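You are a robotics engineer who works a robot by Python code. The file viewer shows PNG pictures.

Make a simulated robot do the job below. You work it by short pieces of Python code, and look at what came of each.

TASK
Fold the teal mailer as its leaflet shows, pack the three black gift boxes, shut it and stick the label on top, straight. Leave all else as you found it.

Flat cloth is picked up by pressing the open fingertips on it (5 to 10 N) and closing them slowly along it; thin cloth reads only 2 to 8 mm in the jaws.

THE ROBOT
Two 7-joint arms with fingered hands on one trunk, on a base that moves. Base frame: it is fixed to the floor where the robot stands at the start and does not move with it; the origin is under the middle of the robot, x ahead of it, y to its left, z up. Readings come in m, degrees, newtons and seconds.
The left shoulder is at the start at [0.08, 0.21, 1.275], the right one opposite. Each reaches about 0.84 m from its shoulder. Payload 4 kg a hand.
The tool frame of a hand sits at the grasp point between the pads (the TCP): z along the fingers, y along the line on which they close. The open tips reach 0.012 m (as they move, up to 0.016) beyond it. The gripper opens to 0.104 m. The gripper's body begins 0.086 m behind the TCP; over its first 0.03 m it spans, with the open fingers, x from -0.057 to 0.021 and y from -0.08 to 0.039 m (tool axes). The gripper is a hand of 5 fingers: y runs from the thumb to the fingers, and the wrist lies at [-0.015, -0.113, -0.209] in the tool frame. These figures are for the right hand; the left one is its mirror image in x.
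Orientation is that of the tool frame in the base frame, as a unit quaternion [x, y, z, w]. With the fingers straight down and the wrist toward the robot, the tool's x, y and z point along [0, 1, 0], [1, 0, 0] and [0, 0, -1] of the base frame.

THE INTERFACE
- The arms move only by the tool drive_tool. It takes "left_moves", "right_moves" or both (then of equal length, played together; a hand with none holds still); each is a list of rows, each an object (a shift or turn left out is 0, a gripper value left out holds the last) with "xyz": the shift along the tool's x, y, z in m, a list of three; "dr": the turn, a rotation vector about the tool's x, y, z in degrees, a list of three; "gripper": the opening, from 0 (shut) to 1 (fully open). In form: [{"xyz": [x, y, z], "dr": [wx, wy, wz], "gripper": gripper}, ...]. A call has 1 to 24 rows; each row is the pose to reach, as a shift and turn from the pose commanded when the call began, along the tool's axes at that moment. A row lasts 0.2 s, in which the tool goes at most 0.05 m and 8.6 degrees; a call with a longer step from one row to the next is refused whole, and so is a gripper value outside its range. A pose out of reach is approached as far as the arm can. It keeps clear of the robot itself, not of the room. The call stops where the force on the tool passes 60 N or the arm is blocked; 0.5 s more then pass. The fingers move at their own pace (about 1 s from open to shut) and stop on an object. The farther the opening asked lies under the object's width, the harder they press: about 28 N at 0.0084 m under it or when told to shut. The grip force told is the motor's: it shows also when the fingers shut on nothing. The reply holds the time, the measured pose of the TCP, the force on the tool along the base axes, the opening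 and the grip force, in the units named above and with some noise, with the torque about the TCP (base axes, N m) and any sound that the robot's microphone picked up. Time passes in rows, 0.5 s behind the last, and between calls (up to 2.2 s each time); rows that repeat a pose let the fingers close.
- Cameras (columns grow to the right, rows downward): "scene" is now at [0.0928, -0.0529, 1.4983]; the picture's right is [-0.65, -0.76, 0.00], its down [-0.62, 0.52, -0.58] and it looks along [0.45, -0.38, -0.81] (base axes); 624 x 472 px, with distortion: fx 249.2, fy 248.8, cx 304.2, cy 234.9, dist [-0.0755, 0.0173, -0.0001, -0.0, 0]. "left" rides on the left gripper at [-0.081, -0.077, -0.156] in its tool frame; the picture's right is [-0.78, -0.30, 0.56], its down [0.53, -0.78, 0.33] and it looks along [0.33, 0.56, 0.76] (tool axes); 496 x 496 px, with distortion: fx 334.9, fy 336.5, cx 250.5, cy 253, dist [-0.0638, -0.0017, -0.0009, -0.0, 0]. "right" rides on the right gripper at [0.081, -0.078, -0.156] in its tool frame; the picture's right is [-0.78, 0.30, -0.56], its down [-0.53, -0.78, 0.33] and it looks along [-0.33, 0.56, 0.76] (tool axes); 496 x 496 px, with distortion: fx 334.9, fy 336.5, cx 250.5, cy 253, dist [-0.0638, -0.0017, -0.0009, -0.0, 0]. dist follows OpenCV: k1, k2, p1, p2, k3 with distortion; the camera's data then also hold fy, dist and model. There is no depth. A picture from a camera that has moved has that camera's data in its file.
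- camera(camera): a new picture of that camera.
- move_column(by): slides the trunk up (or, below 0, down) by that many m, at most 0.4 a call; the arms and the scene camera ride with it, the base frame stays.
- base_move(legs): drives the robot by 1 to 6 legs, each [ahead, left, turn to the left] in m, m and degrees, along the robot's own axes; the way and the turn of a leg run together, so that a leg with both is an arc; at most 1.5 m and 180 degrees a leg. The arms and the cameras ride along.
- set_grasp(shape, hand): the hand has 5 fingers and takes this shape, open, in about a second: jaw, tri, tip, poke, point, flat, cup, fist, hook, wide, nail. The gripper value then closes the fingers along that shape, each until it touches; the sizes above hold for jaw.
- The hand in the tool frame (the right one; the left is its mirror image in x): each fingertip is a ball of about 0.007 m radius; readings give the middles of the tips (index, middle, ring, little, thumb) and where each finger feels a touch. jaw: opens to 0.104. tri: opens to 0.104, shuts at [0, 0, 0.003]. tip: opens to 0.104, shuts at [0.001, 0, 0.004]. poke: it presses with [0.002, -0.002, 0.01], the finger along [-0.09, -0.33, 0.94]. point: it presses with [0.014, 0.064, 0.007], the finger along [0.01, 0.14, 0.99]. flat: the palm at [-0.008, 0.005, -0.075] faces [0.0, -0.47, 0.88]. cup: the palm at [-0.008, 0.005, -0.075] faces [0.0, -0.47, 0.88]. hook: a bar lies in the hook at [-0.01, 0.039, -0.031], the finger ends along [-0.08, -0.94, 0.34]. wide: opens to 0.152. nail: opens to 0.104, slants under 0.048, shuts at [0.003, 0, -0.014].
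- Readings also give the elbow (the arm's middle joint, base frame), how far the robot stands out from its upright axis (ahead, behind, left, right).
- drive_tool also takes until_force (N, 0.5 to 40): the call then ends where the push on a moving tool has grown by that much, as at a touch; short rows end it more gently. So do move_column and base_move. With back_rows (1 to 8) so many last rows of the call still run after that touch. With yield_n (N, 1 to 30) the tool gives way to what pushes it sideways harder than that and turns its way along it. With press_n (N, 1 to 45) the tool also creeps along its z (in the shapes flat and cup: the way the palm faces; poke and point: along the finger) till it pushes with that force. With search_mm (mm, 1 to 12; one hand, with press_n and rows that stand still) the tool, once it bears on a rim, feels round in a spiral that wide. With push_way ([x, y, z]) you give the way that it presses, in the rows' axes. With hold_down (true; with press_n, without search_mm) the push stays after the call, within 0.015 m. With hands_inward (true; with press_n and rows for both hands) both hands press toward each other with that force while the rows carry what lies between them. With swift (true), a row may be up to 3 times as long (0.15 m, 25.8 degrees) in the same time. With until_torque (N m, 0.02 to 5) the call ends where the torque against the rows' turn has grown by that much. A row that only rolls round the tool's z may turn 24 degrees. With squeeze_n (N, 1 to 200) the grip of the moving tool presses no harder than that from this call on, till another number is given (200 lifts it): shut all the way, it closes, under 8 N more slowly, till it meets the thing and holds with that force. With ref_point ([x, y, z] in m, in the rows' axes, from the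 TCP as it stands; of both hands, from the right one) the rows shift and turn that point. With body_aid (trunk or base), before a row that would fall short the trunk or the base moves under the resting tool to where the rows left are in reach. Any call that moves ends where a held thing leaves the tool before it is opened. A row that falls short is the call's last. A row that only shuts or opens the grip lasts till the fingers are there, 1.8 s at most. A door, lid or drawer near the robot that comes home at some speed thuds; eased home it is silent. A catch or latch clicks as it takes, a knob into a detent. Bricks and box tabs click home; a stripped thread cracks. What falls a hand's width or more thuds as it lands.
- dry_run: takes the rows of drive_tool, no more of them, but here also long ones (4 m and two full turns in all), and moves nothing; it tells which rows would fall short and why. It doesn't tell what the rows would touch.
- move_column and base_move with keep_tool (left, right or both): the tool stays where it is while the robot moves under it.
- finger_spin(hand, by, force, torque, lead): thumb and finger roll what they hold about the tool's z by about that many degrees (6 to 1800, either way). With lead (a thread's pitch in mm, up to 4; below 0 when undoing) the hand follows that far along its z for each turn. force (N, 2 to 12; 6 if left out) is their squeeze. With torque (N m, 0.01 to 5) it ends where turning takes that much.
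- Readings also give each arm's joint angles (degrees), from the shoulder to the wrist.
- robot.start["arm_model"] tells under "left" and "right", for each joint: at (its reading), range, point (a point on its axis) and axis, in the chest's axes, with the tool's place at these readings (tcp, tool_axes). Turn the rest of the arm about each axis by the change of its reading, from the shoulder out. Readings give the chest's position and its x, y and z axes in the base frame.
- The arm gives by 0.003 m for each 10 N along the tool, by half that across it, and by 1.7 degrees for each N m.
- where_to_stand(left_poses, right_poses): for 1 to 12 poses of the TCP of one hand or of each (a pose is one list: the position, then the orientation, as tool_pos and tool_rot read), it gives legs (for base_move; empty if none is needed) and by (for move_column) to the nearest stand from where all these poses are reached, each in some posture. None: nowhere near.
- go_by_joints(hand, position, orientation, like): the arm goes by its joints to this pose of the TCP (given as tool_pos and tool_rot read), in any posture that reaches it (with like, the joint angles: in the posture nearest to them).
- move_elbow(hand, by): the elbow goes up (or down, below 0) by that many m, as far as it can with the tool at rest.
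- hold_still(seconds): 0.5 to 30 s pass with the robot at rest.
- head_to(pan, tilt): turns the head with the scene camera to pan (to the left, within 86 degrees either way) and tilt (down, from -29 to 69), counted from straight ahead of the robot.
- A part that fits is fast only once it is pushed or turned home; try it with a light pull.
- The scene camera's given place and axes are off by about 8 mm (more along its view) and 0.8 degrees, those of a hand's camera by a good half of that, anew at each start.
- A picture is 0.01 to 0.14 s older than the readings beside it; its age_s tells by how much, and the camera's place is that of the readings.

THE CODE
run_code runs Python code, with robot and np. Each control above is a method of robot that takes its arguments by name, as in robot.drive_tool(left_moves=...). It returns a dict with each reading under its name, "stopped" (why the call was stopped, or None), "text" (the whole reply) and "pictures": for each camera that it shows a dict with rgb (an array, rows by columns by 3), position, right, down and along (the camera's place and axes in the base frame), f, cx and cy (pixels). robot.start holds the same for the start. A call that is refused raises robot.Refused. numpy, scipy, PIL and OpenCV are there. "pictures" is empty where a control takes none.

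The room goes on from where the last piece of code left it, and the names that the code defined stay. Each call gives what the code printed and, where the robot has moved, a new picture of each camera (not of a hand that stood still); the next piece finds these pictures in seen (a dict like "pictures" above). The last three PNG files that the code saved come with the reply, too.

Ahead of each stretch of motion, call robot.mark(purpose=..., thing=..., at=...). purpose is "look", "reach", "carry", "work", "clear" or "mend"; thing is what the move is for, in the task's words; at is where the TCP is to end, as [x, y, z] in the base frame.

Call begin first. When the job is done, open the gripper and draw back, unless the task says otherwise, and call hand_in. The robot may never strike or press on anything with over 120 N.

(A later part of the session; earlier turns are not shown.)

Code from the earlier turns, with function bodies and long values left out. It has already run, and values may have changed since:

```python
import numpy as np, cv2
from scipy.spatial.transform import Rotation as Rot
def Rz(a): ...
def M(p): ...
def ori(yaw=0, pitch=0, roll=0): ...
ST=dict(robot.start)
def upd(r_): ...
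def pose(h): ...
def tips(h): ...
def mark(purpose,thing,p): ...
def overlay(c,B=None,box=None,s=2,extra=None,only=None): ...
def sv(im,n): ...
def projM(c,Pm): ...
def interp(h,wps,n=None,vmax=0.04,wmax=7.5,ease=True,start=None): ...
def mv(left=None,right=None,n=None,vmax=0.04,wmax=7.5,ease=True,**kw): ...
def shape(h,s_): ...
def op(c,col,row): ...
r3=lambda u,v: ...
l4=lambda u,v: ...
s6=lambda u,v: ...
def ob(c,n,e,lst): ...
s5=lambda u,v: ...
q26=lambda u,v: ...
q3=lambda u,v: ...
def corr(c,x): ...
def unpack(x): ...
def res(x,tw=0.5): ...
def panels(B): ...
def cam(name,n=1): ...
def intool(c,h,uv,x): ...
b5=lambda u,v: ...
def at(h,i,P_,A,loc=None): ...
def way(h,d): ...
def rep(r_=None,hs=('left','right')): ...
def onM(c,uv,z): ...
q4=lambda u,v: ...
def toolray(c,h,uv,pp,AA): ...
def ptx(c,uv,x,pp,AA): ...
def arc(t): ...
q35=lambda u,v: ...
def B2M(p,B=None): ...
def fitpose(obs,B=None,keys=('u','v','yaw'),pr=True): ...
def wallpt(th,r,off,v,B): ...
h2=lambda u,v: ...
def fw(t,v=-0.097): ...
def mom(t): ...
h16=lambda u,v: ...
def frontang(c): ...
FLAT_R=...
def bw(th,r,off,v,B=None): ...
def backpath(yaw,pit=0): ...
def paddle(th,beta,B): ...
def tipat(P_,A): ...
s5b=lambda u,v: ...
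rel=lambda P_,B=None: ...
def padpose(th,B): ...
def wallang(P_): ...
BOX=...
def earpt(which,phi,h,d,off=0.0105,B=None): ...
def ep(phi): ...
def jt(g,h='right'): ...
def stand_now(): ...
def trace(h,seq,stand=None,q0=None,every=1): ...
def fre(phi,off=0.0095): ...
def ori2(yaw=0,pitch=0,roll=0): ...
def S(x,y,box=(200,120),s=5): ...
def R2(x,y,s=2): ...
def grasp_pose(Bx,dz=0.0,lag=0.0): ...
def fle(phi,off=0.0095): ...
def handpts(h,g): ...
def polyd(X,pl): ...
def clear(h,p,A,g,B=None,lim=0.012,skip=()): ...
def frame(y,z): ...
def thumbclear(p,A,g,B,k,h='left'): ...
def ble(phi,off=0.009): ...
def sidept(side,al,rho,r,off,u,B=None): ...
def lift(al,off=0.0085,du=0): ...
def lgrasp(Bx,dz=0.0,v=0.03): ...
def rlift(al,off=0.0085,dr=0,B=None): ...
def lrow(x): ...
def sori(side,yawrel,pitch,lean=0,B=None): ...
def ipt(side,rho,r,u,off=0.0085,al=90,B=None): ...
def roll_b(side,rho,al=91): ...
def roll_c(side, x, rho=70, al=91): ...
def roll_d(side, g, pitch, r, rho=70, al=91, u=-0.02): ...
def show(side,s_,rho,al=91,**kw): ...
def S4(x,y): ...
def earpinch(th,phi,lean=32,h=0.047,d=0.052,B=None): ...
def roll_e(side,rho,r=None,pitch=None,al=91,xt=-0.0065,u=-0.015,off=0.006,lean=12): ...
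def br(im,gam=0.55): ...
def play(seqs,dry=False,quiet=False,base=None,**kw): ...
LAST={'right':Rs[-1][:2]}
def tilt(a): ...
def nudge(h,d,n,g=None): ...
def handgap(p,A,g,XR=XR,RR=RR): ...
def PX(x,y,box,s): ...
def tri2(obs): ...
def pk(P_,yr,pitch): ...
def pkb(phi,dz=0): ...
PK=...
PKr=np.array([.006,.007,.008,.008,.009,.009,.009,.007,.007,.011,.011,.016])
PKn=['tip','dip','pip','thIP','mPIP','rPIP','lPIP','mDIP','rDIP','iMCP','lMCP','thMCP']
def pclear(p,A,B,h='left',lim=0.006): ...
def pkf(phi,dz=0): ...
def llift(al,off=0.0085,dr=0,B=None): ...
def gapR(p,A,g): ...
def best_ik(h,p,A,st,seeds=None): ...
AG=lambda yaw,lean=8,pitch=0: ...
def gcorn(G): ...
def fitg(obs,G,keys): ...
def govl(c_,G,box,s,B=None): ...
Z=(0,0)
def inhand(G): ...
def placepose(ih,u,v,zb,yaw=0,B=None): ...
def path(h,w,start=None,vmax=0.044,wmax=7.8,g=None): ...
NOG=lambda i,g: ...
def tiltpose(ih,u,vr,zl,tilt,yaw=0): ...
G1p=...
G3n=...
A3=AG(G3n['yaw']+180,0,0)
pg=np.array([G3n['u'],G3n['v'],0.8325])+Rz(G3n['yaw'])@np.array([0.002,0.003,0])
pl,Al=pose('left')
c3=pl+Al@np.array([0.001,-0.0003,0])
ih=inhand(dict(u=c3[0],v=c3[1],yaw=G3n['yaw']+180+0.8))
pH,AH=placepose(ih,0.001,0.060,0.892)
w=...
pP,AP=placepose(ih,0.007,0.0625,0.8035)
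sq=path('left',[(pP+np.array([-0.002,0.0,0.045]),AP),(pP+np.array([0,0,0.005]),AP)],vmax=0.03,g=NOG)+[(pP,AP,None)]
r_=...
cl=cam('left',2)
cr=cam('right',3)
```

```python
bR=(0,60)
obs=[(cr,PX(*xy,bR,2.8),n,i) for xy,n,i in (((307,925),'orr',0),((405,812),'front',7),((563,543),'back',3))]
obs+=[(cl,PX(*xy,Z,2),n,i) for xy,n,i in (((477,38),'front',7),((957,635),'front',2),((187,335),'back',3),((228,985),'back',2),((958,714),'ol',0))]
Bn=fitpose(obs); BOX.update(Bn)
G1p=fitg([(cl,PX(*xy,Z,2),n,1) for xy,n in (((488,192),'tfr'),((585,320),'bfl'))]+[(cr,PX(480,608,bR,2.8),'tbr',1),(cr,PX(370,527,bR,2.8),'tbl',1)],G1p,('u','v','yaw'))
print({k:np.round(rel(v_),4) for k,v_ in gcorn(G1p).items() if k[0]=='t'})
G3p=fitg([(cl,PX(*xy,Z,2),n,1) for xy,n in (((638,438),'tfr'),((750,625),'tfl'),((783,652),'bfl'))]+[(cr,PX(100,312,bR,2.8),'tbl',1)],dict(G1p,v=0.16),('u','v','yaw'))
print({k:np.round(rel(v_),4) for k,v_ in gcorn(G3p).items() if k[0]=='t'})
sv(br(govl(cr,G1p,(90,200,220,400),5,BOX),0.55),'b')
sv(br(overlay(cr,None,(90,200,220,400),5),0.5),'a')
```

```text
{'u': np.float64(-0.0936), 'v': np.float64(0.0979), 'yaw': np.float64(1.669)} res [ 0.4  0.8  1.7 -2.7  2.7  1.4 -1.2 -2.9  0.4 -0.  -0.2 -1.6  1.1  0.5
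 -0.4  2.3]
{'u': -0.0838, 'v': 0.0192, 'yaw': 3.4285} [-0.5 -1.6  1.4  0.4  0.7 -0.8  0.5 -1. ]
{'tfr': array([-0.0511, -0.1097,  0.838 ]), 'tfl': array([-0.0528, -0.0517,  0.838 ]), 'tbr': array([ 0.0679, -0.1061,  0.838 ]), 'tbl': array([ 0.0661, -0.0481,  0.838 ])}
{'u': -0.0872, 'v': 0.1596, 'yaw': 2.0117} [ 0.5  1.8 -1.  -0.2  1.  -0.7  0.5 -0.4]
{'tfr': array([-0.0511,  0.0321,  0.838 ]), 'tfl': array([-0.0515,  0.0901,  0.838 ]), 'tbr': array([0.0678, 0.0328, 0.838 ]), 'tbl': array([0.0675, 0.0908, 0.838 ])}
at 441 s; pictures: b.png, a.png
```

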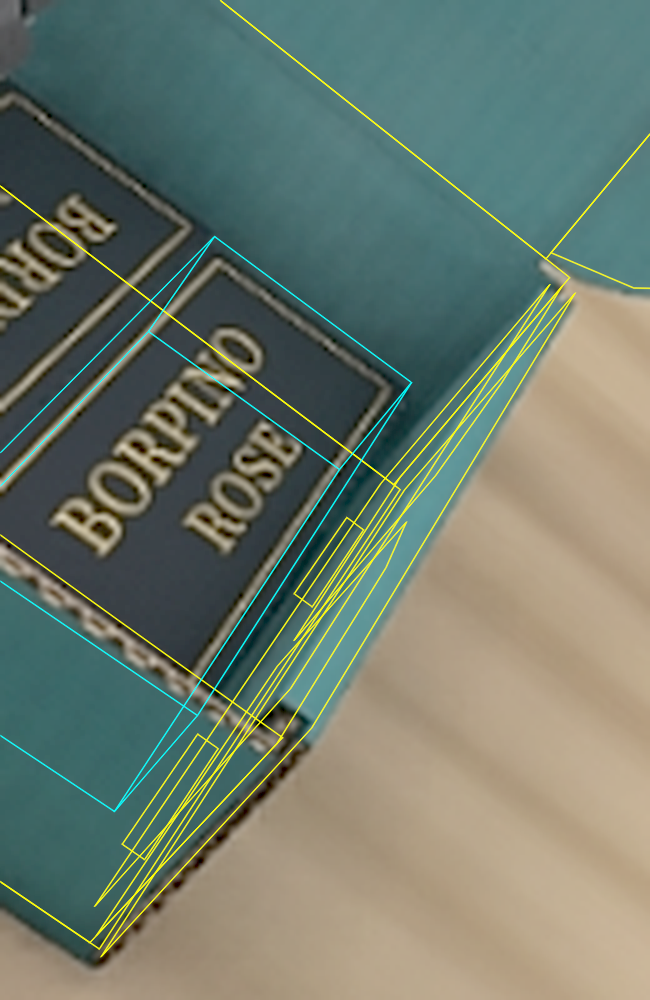

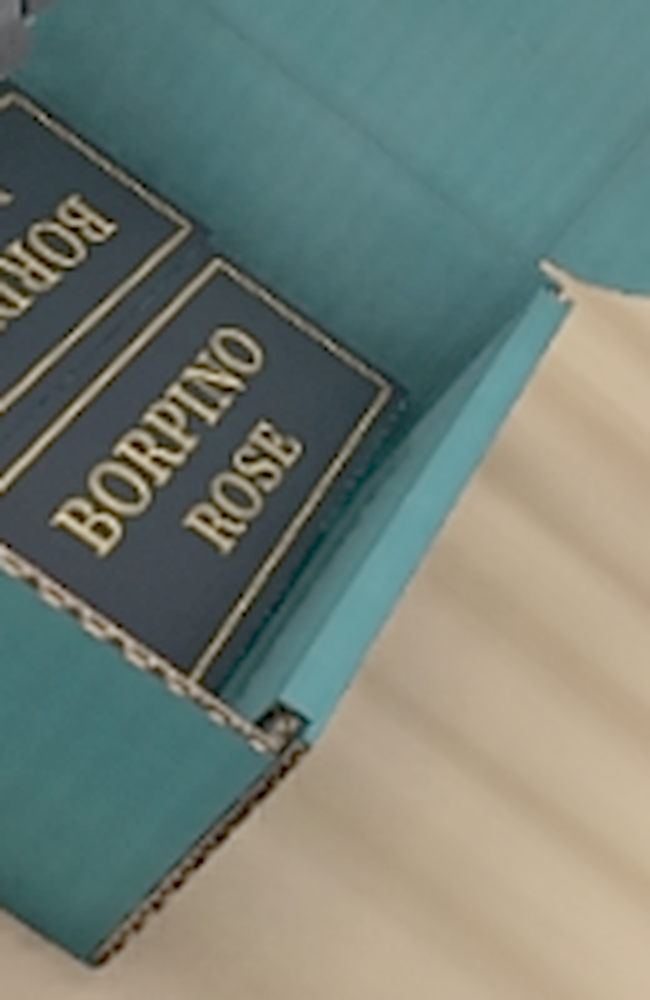

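```python
b5=(90,200)
print('cam',np.round(rel(M(cr['position'])),3))
for nm,pts,z in (('rim inner',((283,703),(543,293)),0.882),('rim outer',((313,745),(572,302)),0.882),('gift edge',((213,690),(410,398)),0.838),('gold',((192,678),(392,388)),0.838),('foot',((232,698),(380,470)),0.803)):
    print(nm,[np.round(rel(onM(cr,PX(*xy,b5,5),z))[:2],4) for xy in pts])
cr2=cam('right',12)
# profile across the gap, rectified at the gifts' top level
def rect(c_,z,ur,vr,res=0.0002):
    us=np.arange(ur[1],ur[0],-res); vs=np.arange(vr[1],vr[0],-res); V_,U_=np.meshgrid(vs,us)
    P_=np.stack([U_.ravel(),V_.ravel(),np.zeros(U_.size)],1)@Rz(BOX['yaw']).T+[BOX['u'],BOX['v'],z]
    uv=projM(c_,P_).astype(np.float32)
    im=cv2.remap(c_['rgb'],uv[:,0].reshape(U_.shape),uv[:,1].reshape(U_.shape),cv2.INTER_CUBIC)
    im=np.ascontiguousarray(br(im,0.5))
    for v_ in np.arange(np.ceil(vr[0]/0.005)*0.005,vr[1],0.005):
        x=int(round((vr[1]-v_)/res)); cv2.line(im,(x,0),(x,14),(255,255,0),1)
        if round(v_*1000)%10==0: cv2.putText(im,'%d'%round(v_*1000),(x-16,28),0,0.4,(255,255,0),1)
    return im
sv(rect(cr2,0.838,(-0.07,0.09),(-0.14,0.0)),'a')
```

```text
cam [-0.268 -0.093  1.088]
rim inner [array([-0.0777, -0.1167]), array([ 0.0664, -0.1162])]
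rim outer [array([-0.081 , -0.1241]), array([ 0.0713, -0.1231])]
gift edge [array([-0.0443, -0.1095]), array([ 0.0625, -0.108 ])]
gold [array([-0.0449, -0.1051]), array([ 0.0614, -0.1031])]
foot [array([-0.0118, -0.1162]), array([ 0.077 , -0.1146])]
at 441 s; pictures: a.png
```

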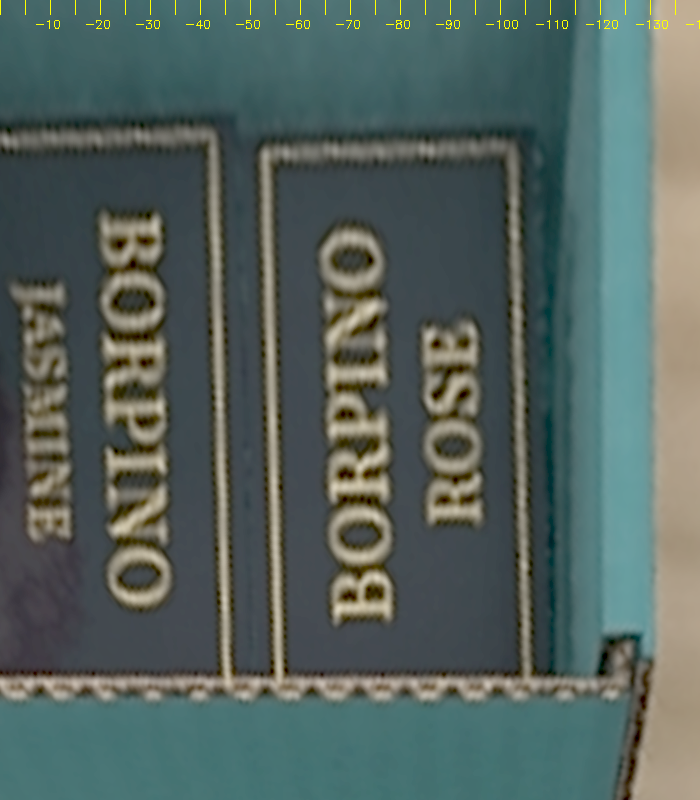

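```python
print(FLAT_R)
cs=cam('scene',6); cr=cam('right',4)
sv(br(overlay(cr,BOX,(0,0,400,400),2.5,only=('back','lid','tuck','fl','fr')),0.75),'a')
sv(overlay(cs,BOX,(290,170,450,320),6,only=('back','lid','tuck','fl','fr','front')),'b')
print(Pn0:= {k:np.round(rel(v_),4) for k,v_ in panels(dict(BOX,back=90,lid=0)).items() if k in('lid','tuck','fr')})
```

```text
[[ 0.0105  0.0936 -0.0209]
 [-0.0111  0.1022 -0.0153]
 [-0.0326  0.094  -0.0198]
 [-0.052   0.0729 -0.032 ]
 [ 0.043   0.055  -0.0465]]
{'lid': array([[ 0.0763, -0.1124,  0.8809],
       [ 0.0763,  0.1124,  0.8809],
       [ 0.0763,  0.1124,  1.0314],
       [ 0.0763, -0.1124,  1.0314]]), 'tuck': array([[ 0.0763, -0.1072,  1.0314],
       [ 0.0763,  0.1072,  1.0314],
       [ 0.0763,  0.1072,  1.0881],
       [ 0.0763,  0.0928,  1.1025],
       [ 0.0763, -0.0928,  1.1025],
       [ 0.0763, -0.1072,  1.0881]]), 'fr': array([[ 0.0763, -0.1124,  0.8829],
       [ 0.0763, -0.133 ,  0.8891],
       [ 0.0763, -0.1598,  0.9118],
       [ 0.0763, -0.1784,  0.9427],
       [ 0.0763, -0.1804,  0.9582],
       [ 0.0763, -0.1804,  0.9963],
       [ 0.0763, -0.1124,  1.0231]])}
at 441 s; pictures: a.png, b.png
```

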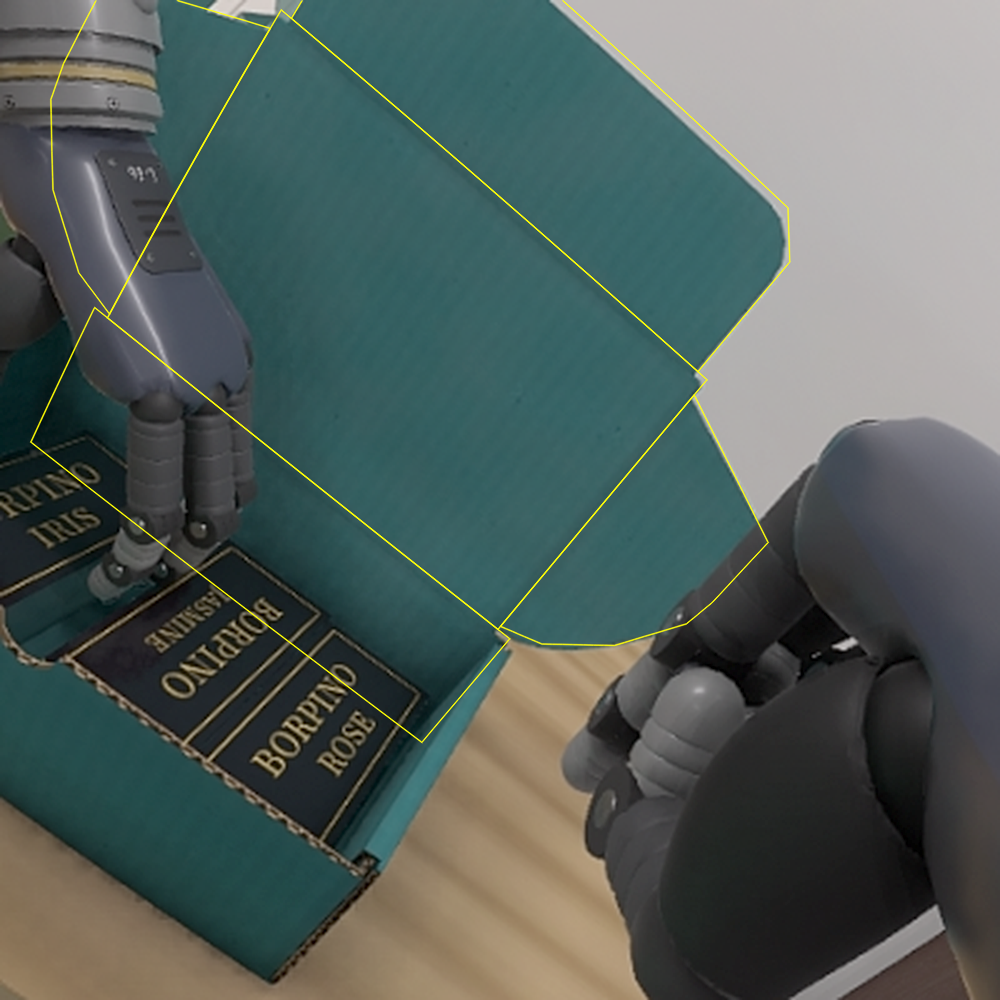

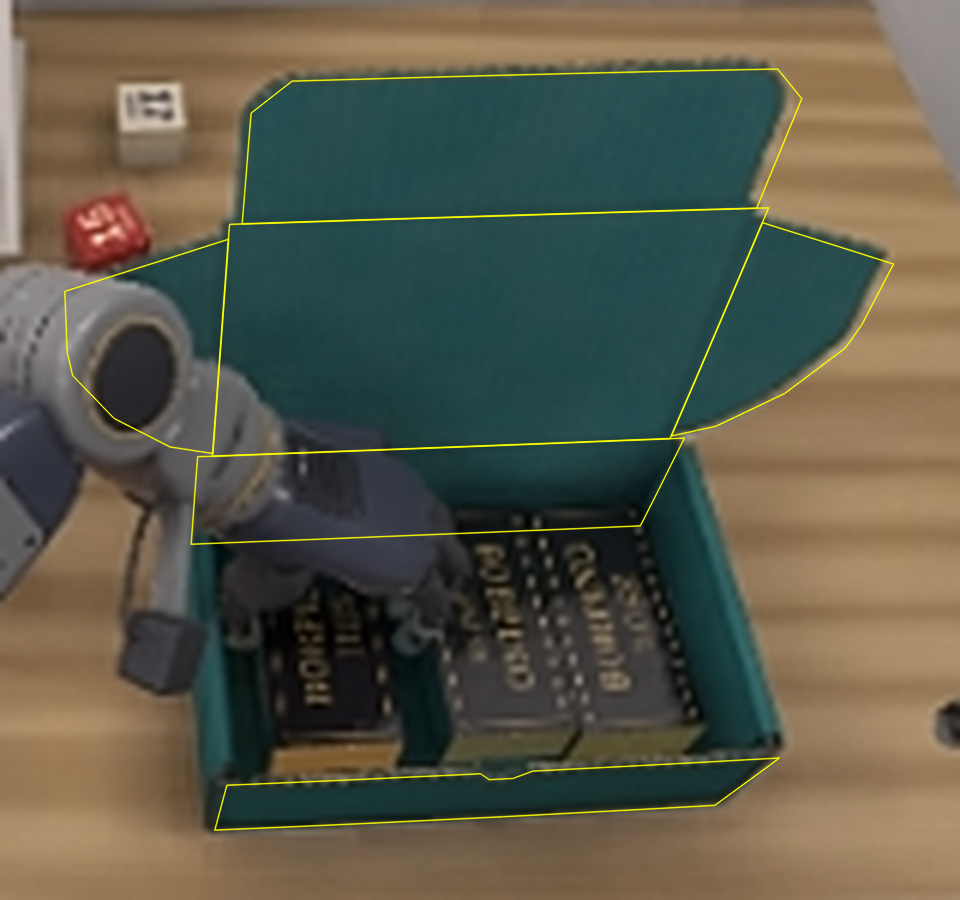

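```python
cs=cam('scene',4); cl=cam('left',4); cr=cam('right',4)
sv(overlay(cs,BOX,s=2),'a'); sv(overlay(cl,None,s=2),'b'); sv(overlay(cr,BOX,s=2),'c')
```

```text
at 441 s; pictures: a.png, b.png, c.png
```

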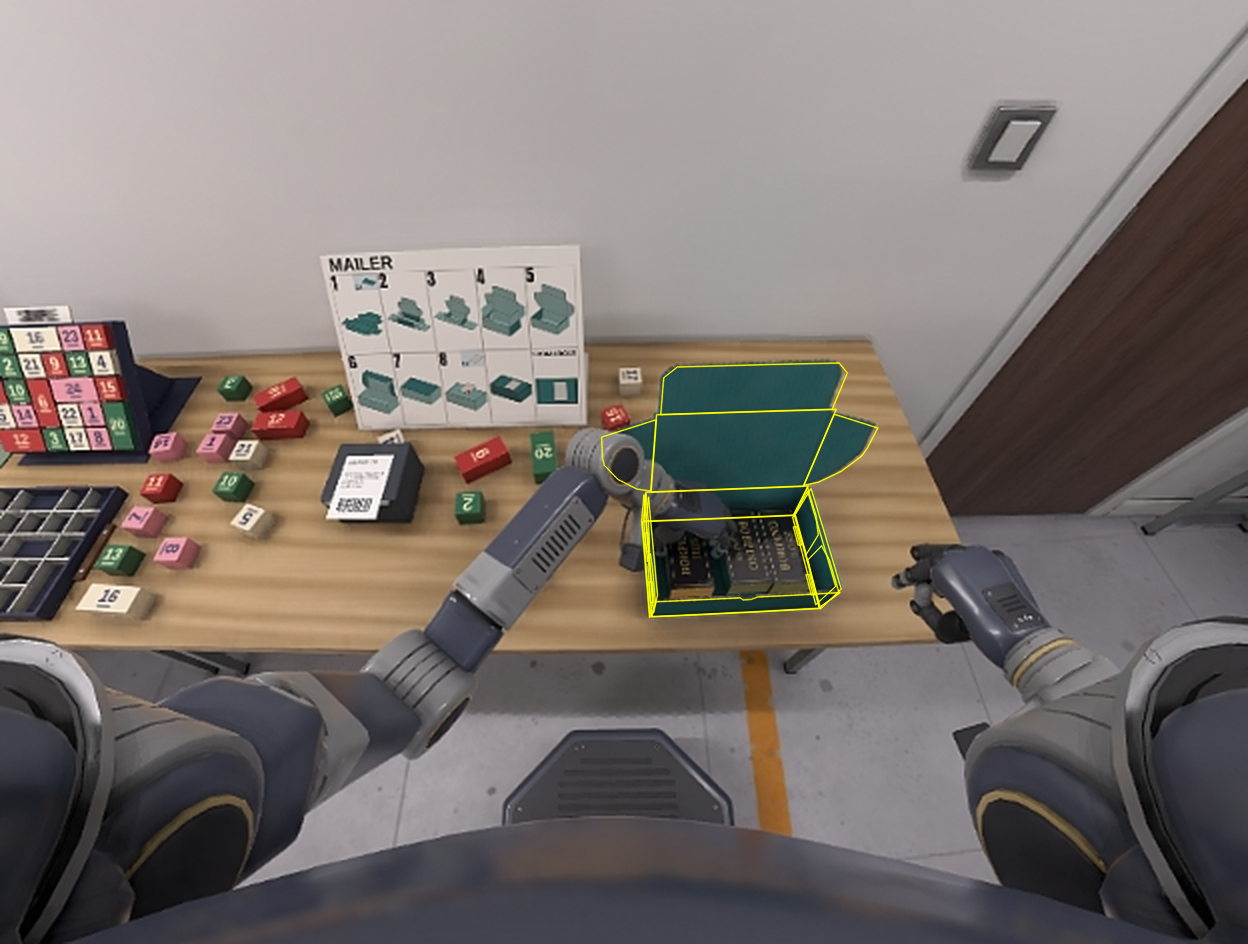

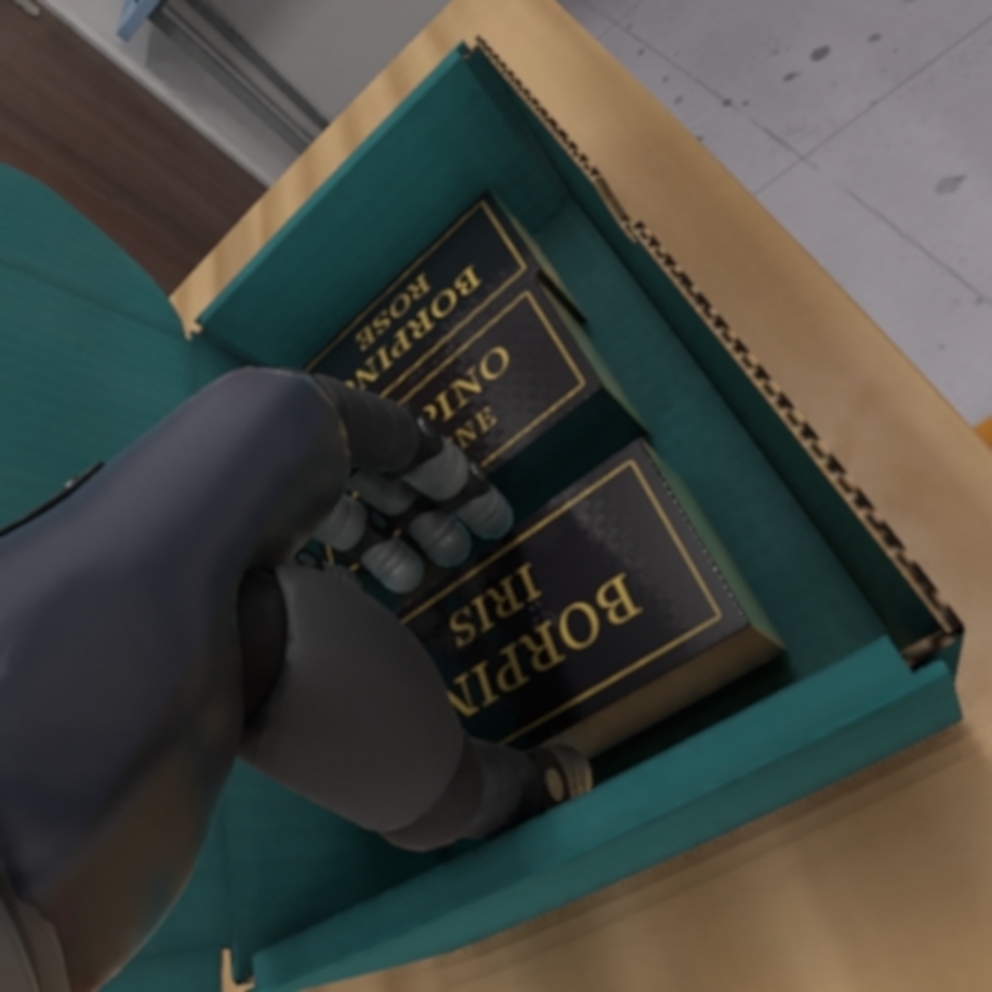

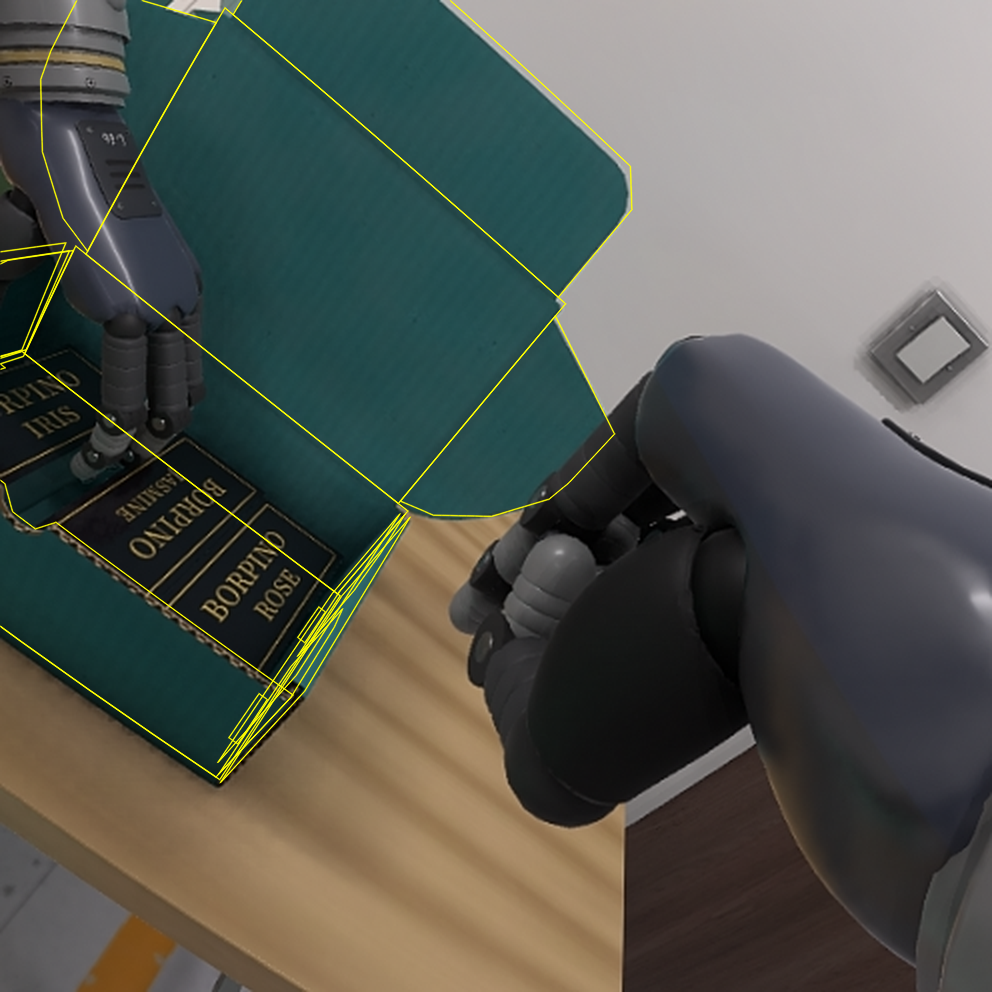

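```python
def lidfr(B=None):
    B=BOX if B is None else B
    pl=panels(B)['lid']; H=(pl[0]+pl[1])/2; vv=(pl[1]-pl[0]); hw=np.linalg.norm(vv)/2; vv/=2*hw
    d=(pl[2]+pl[3])/2-H; L=np.linalg.norm(d); d/=L; n=np.cross(d,vv)
    return H,d,n,vv,hw,L
def setA(a,B=None,**k):
    B=BOX if B is None else B
    return dict(B,lid=180-B['back']-a,**k)
def flappt(B,sg,r,s,phi,off=0.0085):
    H,d,n,vv,hw,L=lidfr(B); f=np.radians(phi)
    e=sg*vv*np.cos(f)+n*np.sin(f); m=sg*vv*np.sin(f)-n*np.cos(f)
    return H+r*d+sg*hw*vv+s*e+off*m
print([np.round(x,4) for x in lidfr()])
print('L tips rel',np.round(rel(tips('left')),4)); print('R tips',ST['right_fingertips'])
print(PKn,np.round(PK,3),PKr)
PT=np.array(ST['right_fingertips'][0])
res=[]
for yaw in (0,15,30,45):
  for pitch in (0,15,30):
    for roll in (45,60,75):
        A=ori(yaw,pitch,roll); worst=1e9; info=None
        for phi in (0,20,45,70,95):
            B=dict(BOX,fr=phi); p=flappt(B,-1,0.056,0.051,phi)-A@PT
            X=p+(PK*[-1,1,1])@A.T
            far=np.linalg.norm(X-(p+A@PT),axis=1)>0.02
            for k,pl in panels(B).items():
                if k.startswith('slot'): continue
                dd=(polyd(X,pl)-PKr-0.0015)[far]
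                if dd.min()<worst: worst=dd.min(); info=(phi,k,np.array(PKn)[far][dd.argmin()])
        ms=[]
        for phi in (0,95):
            p=flappt(BOX,-1,0.056,0.051,phi)-A@PT
            ms.append(best_ik('right',p,A,stand_now(),[ST['right_joint angles']]))
        print(yaw,pitch,roll,round(worst*1000),info,ms, 'turn',round(np.degrees(Rot.from_matrix(pose('right')[1].T@A).magnitude())))
```

```text
[array([-0.0119,  0.1002,  0.8807]), array([0.1218, 0.0035, 0.9925]), array([-0.9921, -0.0289,  0.1219]), array([-0.0291,  0.9996,  0.    ]), np.float64(0.1124), np.float64(0.1505)]
L tips rel [[-0.0002  0.0219  0.835 ]
 [ 0.0178  0.0223  0.8351]
 [ 0.0343  0.0232  0.8401]
 [ 0.0506  0.0238  0.8534]
 [ 0.0072  0.1005  0.8358]]
R tips [[0.0026, 0.0002, 0.0032], [-0.0088, -0.0038, -0.047], [-0.0246, -0.0069, -0.055], [-0.0381, -0.0093, -0.062], [0.0064, -0.0041, -0.0407]]
['tip', 'dip', 'pip', 'thIP', 'mPIP', 'rPIP', 'lPIP', 'mDIP', 'rDIP', 'iMCP', 'lMCP', 'thMCP'] [[-0.002  0.     0.003]
 [-0.007  0.004 -0.015]
 [-0.009  0.013 -0.039]
 [-0.006 -0.021 -0.03 ]
 [ 0.011  0.03  -0.022]
 [ 0.03   0.028 -0.026]
 [ 0.048  0.022 -0.036]
 [ 0.01   0.    -0.03 ]
 [ 0.026 -0.003 -0.036]
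 [-0.012  0.025 -0.06 ]
 [ 0.047  0.025 -0.065]
 [-0.003 -0.035 -0.06 ]] [0.006 0.007 0.008 0.008 0.009 0.009 0.009 0.007 0.007 0.011 0.011 0.016]
0 0 45 2 (20, 'fr', np.str_('thIP')) [(1, [-99, -65, 81, 70, 126, -48, -21]), (2, [-86, -64, 74, 90, 117, -42, -12])] turn 51
0 0 60 6 (20, 'fr', np.str_('thIP')) [(5, [-102, -59, 86, 57, 138, -59, -29]), (10, [-86, -56, 78, 78, 130, -53, -22])] turn 64
0 0 75 10 (0, 'fr', np.str_('thIP')) [(1, [-106, -54, 90, 44, 148, -71, -32]), (17, [-88, -49, 82, 66, 140, -64, -27])] turn 78
0 15 45 -1 (0, 'fr', np.str_('pip')) [(10, [-87, -56, 80, 81, 121, -34, -24]), (13, [-71, -53, 71, 98, 107, -32, -15])] turn 47
0 15 60 7 (0, 'fr', np.str_('pip')) [(16, [-89, -50, 84, 70, 134, -45, -30]), (20, [-70, -46, 74, 88, 123, -43, -24])] turn 61
0 15 75 10 (20, 'fr', np.str_('thIP')) [(14, [-93, -46, 88, 59, 145, -55, -32]), (26, [-71, -40, 77, 78, 133, -52, -27])] turn 76
0 30 45 -1 (0, 'fr', np.str_('pip')) [(24, [-74, -42, 78, 87, 116, -25, -33]), (33, [-46, -33, 63, 102, 96, -33, -25])] turn 47
0 30 60 6 (0, 'fr', np.str_('pip')) [(28, [-75, -38, 82, 79, 128, -34, -35]), (34, [-48, -32, 65, 94, 112, -38, -28])] turn 62
0 30 75 11 (45, 'fr', np.str_('thIP')) [(26, [-78, -35, 85, 72, 138, -42, -34]), (38, [-47, -28, 66, 87, 121, -46, -27])] turn 76
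15 0 45 2 (20, 'fr', np.str_('thIP')) [(-5, [-106, -63, 90, 59, 125, -63, -31]), (1, [-95, -65, 79, 78, 126, -57, -26])] turn 53
15 0 60 5 (0, 'fr', np.str_('thIP')) [(-13, [-106, -60, 90, 52, 135, -68, -33]), (6, [-99, -60, 82, 65, 136, -68, -31])] turn 66
15 0 75 9 (0, 'fr', np.str_('thIP')) [(-22, [-106, -56, 90, 46, 144, -72, -32]), (2, [-105, -55, 85, 50, 145, -80, -33])] turn 80
15 15 45 3 (0, 'fr', np.str_('pip')) [(7, [-98, -59, 85, 66, 132, -52, -38]), (10, [-82, -56, 78, 86, 122, -47, -31])] turn 47
15 15 60 8 (20, 'fr', np.str_('thIP')) [(4, [-103, -56, 89, 54, 142, -63, -39]), (14, [-85, -52, 80, 75, 133, -57, -33])] turn 62
15 15 75 10 (0, 'fr', np.str_('thIP')) [(-3, [-106, -53, 90, 43, 150, -71, -36]), (18, [-89, -48, 83, 64, 142, -67, -32])] turn 77
15 30 45 -1 (0, 'fr', np.str_('pip')) [(18, [-86, -48, 86, 74, 130, -43, -45]), (24, [-67, -42, 75, 91, 118, -43, -39])] turn 45
15 30 60 7 (0, 'fr', np.str_('pip')) [(17, [-90, -46, 88, 65, 139, -51, -42]), (26, [-69, -40, 77, 83, 127, -49, -36])] turn 60
15 30 75 11 (20, 'fr', np.str_('thIP')) [(13, [-94, -44, 90, 56, 147, -59, -38]), (28, [-72, -38, 79, 76, 135, -56, -32])] turn 75
30 0 45 1 (0, 'fr', np.str_('thIP')) [(-23, [-106, -64, 90, 60, 125, -65, -39]), (1, [-106, -65, 84, 65, 128, -72, -37])] turn 59
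30 0 60 4 (95, 'fr', np.str_('mPIP')) [(-33, [-106, -61, 90, 54, 133, -69, -37]), (-9, [-106, -59, 90, 57, 130, -80, -35])] turn 72
30 0 75 3 (95, 'fr', np.str_('mPIP')) [(-43, [-106, -58, 90, 49, 140, -72, -33]), (-18, [-106, -55, 90, 51, 137, -84, -32])] turn 85
30 15 45 5 (0, 'fr', np.str_('thIP')) [(-5, [-106, -61, 90, 55, 134, -66, -47]), (6, [-94, -60, 82, 73, 131, -62, -42])] turn 52
30 15 60 7 (0, 'fr', np.str_('thIP')) [(-15, [-106, -58, 90, 50, 140, -69, -42]), (7, [-100, -57, 84, 61, 139, -72, -40])] turn 66
30 15 75 10 (0, 'fr', np.str_('thIP')) [(-24, [-106, -55, 90, 46, 146, -72, -36]), (1, [-106, -53, 86, 48, 147, -82, -37])] turn 80
30 30 45 2 (0, 'fr', np.str_('pip')) [(7, [-100, -54, 90, 58, 139, -61, -55]), (17, [-82, -49, 82, 79, 130, -56, -48])] turn 48
30 30 60 10 (20, 'fr', np.str_('thIP')) [(2, [-105, -53, 92, 47, 146, -70, -48]), (18, [-86, -48, 83, 70, 137, -63, -43])] turn 62
30 30 75 11 (0, 'fr', np.str_('thIP')) [(-5, [-106, -52, 90, 42, 153, -72, -41]), (17, [-90, -46, 84, 61, 144, -69, -36])] turn 77
45 0 45 -7 (95, 'fr', np.str_('mPIP')) [(-41, [-106, -65, 90, 61, 124, -67, -47]), (-17, [-106, -63, 90, 66, 121, -77, -42])] turn 67
45 0 60 -7 (95, 'fr', np.str_('mPIP')) [(-53, [-106, -62, 90, 56, 130, -70, -42]), (-28, [-106, -60, 90, 60, 128, -81, -39])] turn 79
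45 0 75 -7 (95, 'fr', np.str_('mPIP')) [(-63, [-106, -59, 90, 51, 137, -73, -35]), (-38, [-106, -56, 90, 54, 134, -84, -34])] turn 92
45 15 45 1 (95, 'fr', np.str_('mPIP')) [(-25, [-106, -62, 90, 56, 133, -68, -53]), (1, [-106, -60, 90, 60, 130, -78, -49])] turn 60
45 15 60 3 (95, 'fr', np.str_('mPIP')) [(-35, [-106, -60, 90, 52, 137, -71, -45]), (-11, [-106, -57, 90, 55, 135, -81, -43])] turn 72
45 15 75 3 (95, 'fr', np.str_('mPIP')) [(-44, [-106, -57, 90, 48, 142, -73, -36]), (-19, [-106, -54, 90, 50, 139, -84, -36])] turn 85
45 30 45 6 (0, 'fr', np.str_('pip')) [(-11, [-106, -58, 90, 50, 143, -70, -60]), (10, [-97, -55, 86, 65, 137, -71, -56])] turn 55
45 30 60 9 (0, 'fr', np.str_('thIP')) [(-19, [-106, -56, 90, 47, 145, -72, -50]), (5, [-102, -54, 87, 54, 143, -78, -49])] turn 67
45 30 75 10 (0, 'fr', np.str_('thIP')) [(-26, [-106, -54, 90, 44, 148, -73, -39]), (1, [-106, -51, 90, 46, 146, -85, -40])] turn 81
at 441 s; pictures: none, as the robot has not moved
```

```python
NOG=lambda i,g:None
def sync(ws,starts=None,vmax=0.044,wmax=7.8,nmin=1):
    starts=starts or {}
    n=max([len(path(h,w,start=starts.get(h),vmax=vmax,wmax=wmax)) for h,w in ws.items()]+[nmin])
    out={}
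    for h,w in ws.items():
        s_=interp(h,w,n,vmax,wmax,True,starts.get(h))
        keep=any(len(x)>2 and x[2] is not None for x in w)
        out[h]=[(p,A,g if keep else None) for p,A,g in s_]
    return out
AR=ori(0,30,66)
pl0,Al0=pose('left'); RB=Rz(BOX['yaw'])
fp=lambda s,phi,off,r=0.056: flappt(BOX,-1,r,s,phi,off)-AR@PT
wR=[(fp(0.080,0,-0.06,0.07),AR),(fp(0.082,0,0.012),AR)]
wL=[(pl0+RB@[0,0.0015,0.008],Al0),(pl0+RB@[0,0.0005,0.018],Al0),(pl0+RB@[0.0,-0.036,0.019],Al0),(pl0+RB@[0.0,-0.042,0.0125],Al0)]
S1=sync({'left':wL,'right':wR})
print(len(S1['left']))
for (p,A,g),(q,B_,_) in zip(S1['right'],S1['left']): print(np.round(rel(p),3),pclear(p,A,BOX,'right',0.015),'|',np.round(rel(q),3),clear('left',q,B_,0.6,lim=0.008))
trace('right',S1['right'],every=3); trace('left',S1['left'],every=4)
play(S1,dry=True)
```

```text
13
[-0.116 -0.143  0.988] {} | [0.007 0.062 0.842] {'ebl': ('th_t', 5), 'ol': ('th', 4), 'il': ('th', -2)}
[-0.112 -0.152  0.987] {} | [0.007 0.062 0.847] {'ebl': ('th_t', 5), 'ol': ('th', 5), 'il': ('th', -1)}
[-0.104 -0.161  0.986] {} | [0.007 0.062 0.854] {'ebl': ('th_t', 7), 'ol': ('th_t', 7), 'il': ('th_t', 1)}
[-0.094 -0.168  0.983] {} | [0.007 0.061 0.857] {'il': ('th_t', 3)}
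[-0.08  -0.175  0.981] {} | [0.007 0.059 0.858] {'il': ('th_t', 5)}
[-0.064 -0.181  0.977] {} | [0.007 0.054 0.858] {}
[-0.046 -0.186  0.974] {} | [0.007 0.048 0.858] {}
[-0.026 -0.19   0.969] {} | [0.007 0.041 0.858] {}
[-0.005 -0.193  0.964] {} | [0.007 0.035 0.858] {}
[ 0.017 -0.195  0.959] {} | [0.007 0.029 0.858] {}
[ 0.042 -0.196  0.952] {} | [0.007 0.024 0.858] {}
[ 0.08  -0.197  0.94 ] {'fr': ('tip', 8)} | [0.007 0.02  0.854] {}
[ 0.099 -0.198  0.933] {'fr': ('tip', 12)} | [0.007 0.019 0.852] {}
0 [-17 -58  55 128 100 -42 -62] 0.0 0.0 elb [-0.67  0.    1.12] wr [-0.4  -0.11  1.12]
3 [-27 -54  64 115 111 -47 -51] 0.0 0.0 elb [-0.65 -0.04  1.1 ] wr [-0.37 -0.16  1.09]
6 [-41 -48  70 101 119 -48 -40] 0.0 0.0 elb [-0.6  -0.08  1.07] wr [-0.33 -0.2   1.05]
9 [-57 -40  77  86 127 -47 -32] 0.0 0.0 elb [-0.54 -0.1   1.05] wr [-0.27 -0.22  1.  ]
12 [-81 -38  90  70 132 -43 -35] 0.0 0.0 elb [-0.47 -0.12  1.03] wr [-0.19 -0.22  0.97]
0 [-14  25 -25  74  40 -73 -54] 0.0 0.0 elb [-0.31  0.46  0.99] wr [-0.08  0.28  1.05]
4 [-14  26 -25  76  40 -75 -52] 0.0 0.0 elb [-0.3   0.46  0.99] wr [-0.08  0.27  1.07]
8 [-17  29 -25  73  40 -73 -50] 0.0 0.0 elb [-0.29  0.45  1.  ] wr [-0.08  0.25  1.07]
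12 [-20  30 -26  69  40 -70 -49] 0.0 0.0 elb [-0.29  0.44  1.  ] wr [-0.08  0.23  1.06]
DRY 13 every row is in reach
at 441 s; pictures: scene
```

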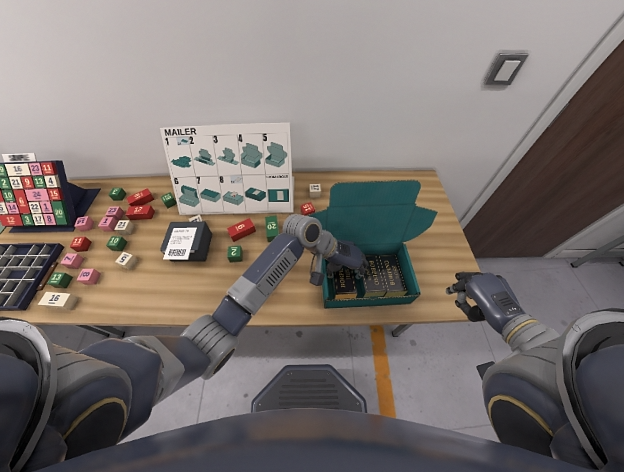

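```python
wR=[(fp(0.084,0,-0.06,0.07),AR),(fp(0.086,0,0.012),AR)]
wL=[(pl0+RB@[0,0.0,0.008],Al0),(pl0+RB@[0,-0.001,0.018],Al0),(pl0+RB@[0.0,-0.036,0.019],Al0),(pl0+RB@[0.0,-0.042,0.0125],Al0)]
S1=sync({'left':wL,'right':wR})
mark('reach','right side flap of the lid (left hand holds the mailer down)',wR[-1][0])
r_=play(S1)
if not r_['stopped']:
    mark('work','hold the mailer down on the packed gift boxes',pl0+RB@[0.0,-0.042,0.009])
    r_=upd(robot.drive_tool(left_moves=[{'xyz':[0,0,0.002]},{'xyz':[0,0,0.002]},{'xyz':[0,0,0.002]}],press_n=14,hold_down=True)); rep(r_)
    print(np.round(rel(tips('left')),4))
cr=cam('right',3); sv(overlay(cr,BOX,s=2,extra=tips('right')[:1]),'c')
```

```text
t 443.8 stopped: None
  > left_touch: [-, [0.0075, 0.0381, 0.0124], -, -, [-0.0024, -0.0455, 0.0124]]
  left p [-0.0872  0.1172  0.8499] z [ 0.01 -0.   -1.  ] y [ 0.01 -1.    0.  ] F [ 0.2 -0.2  2.4] op 0.0642 gf 0.0 q [-20  31 -26  69  40 -71 -49]
  right p [ 0.0103 -0.1026  0.9347] z [ 0.5   0.79 -0.35] y [ 0.87 -0.45  0.2 ] F [-0.5  0.1  1.1] op 0.0002 gf 0.0 q [-81 -34  97  70 124 -47 -31]
t 444.9 stopped: None
  > left_touch: [[-0.0094, 0.041, 0.011], [0.0063, 0.0387, 0.0118], -, -, [-0.004, -0.0442, 0.011]]
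  left p [-0.086   0.1173  0.8494] z [ 0.01 -0.01 -1.  ] y [ 0.02 -1.    0.01] F [-1.5  1.6 14.7] op 0.0631 gf 0.1 q [-20  31 -26  68  40 -70 -49]
  right p [ 0.0099 -0.101   0.9336] z [ 0.5   0.79 -0.35] y [ 0.87 -0.46  0.2 ] F [-0.2  0.3 -0.5] op 0.0002 gf 0.1 q [-81 -34  97  70 124 -46 -31]
[[ 0.0018 -0.0192  0.8458]
 [ 0.0187 -0.0192  0.8462]
 [ 0.034  -0.0189  0.8495]
 [ 0.05   -0.022   0.8631]
 [ 0.008   0.059   0.8462]]
at 445 s; pictures: scene, right, left, c.png
```

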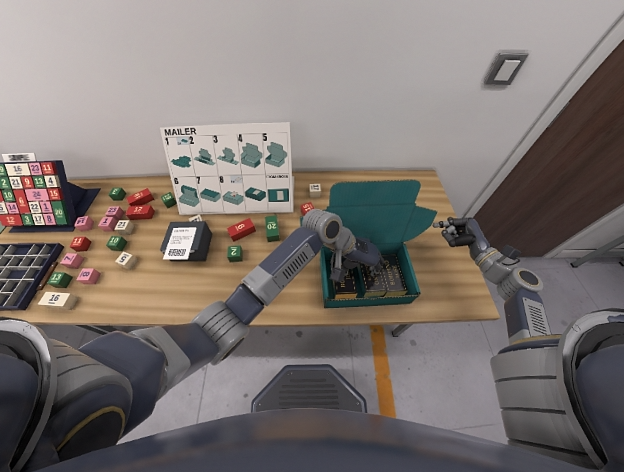

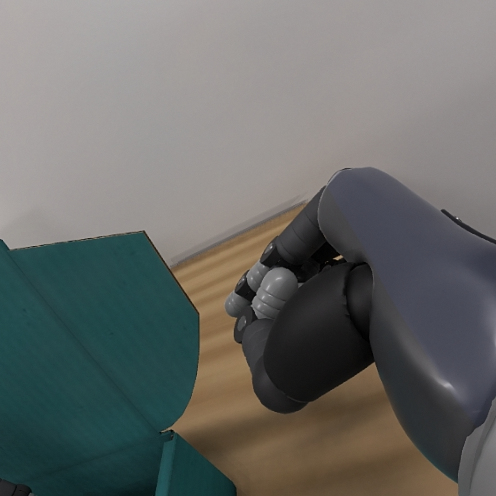

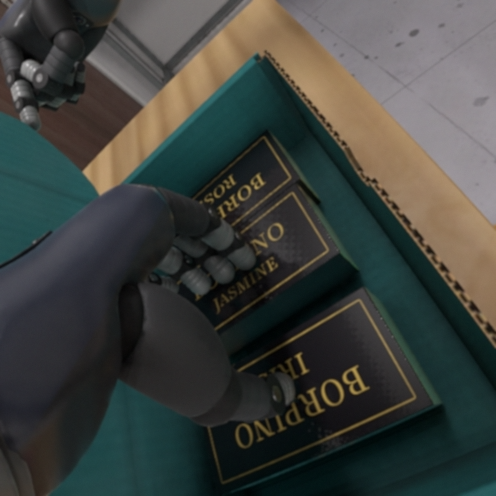

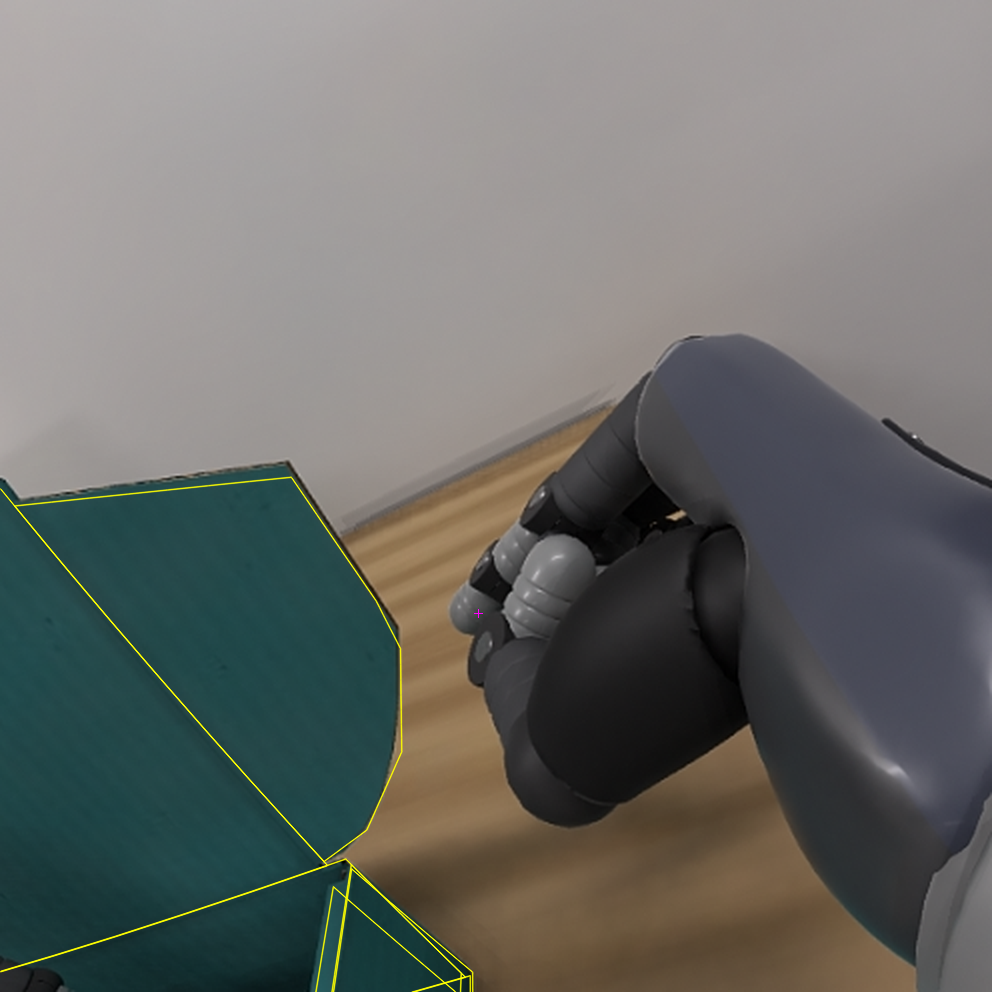

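```python
cl=cam('left',4); sv(overlay(cl,BOX,box=(0,0,300,300),s=3.3,extra=tips('right')[:1],only=('fr','lid','orr','ir','back','front')),'b')
cs=cam('scene',4); sv(overlay(cs,BOX,box=(310,160,500,320),s=5,extra=tips('right')[:1],only=('fr','lid','tuck','orr','front')),'a')
```

```text
at 445 s; pictures: b.png, a.png
```

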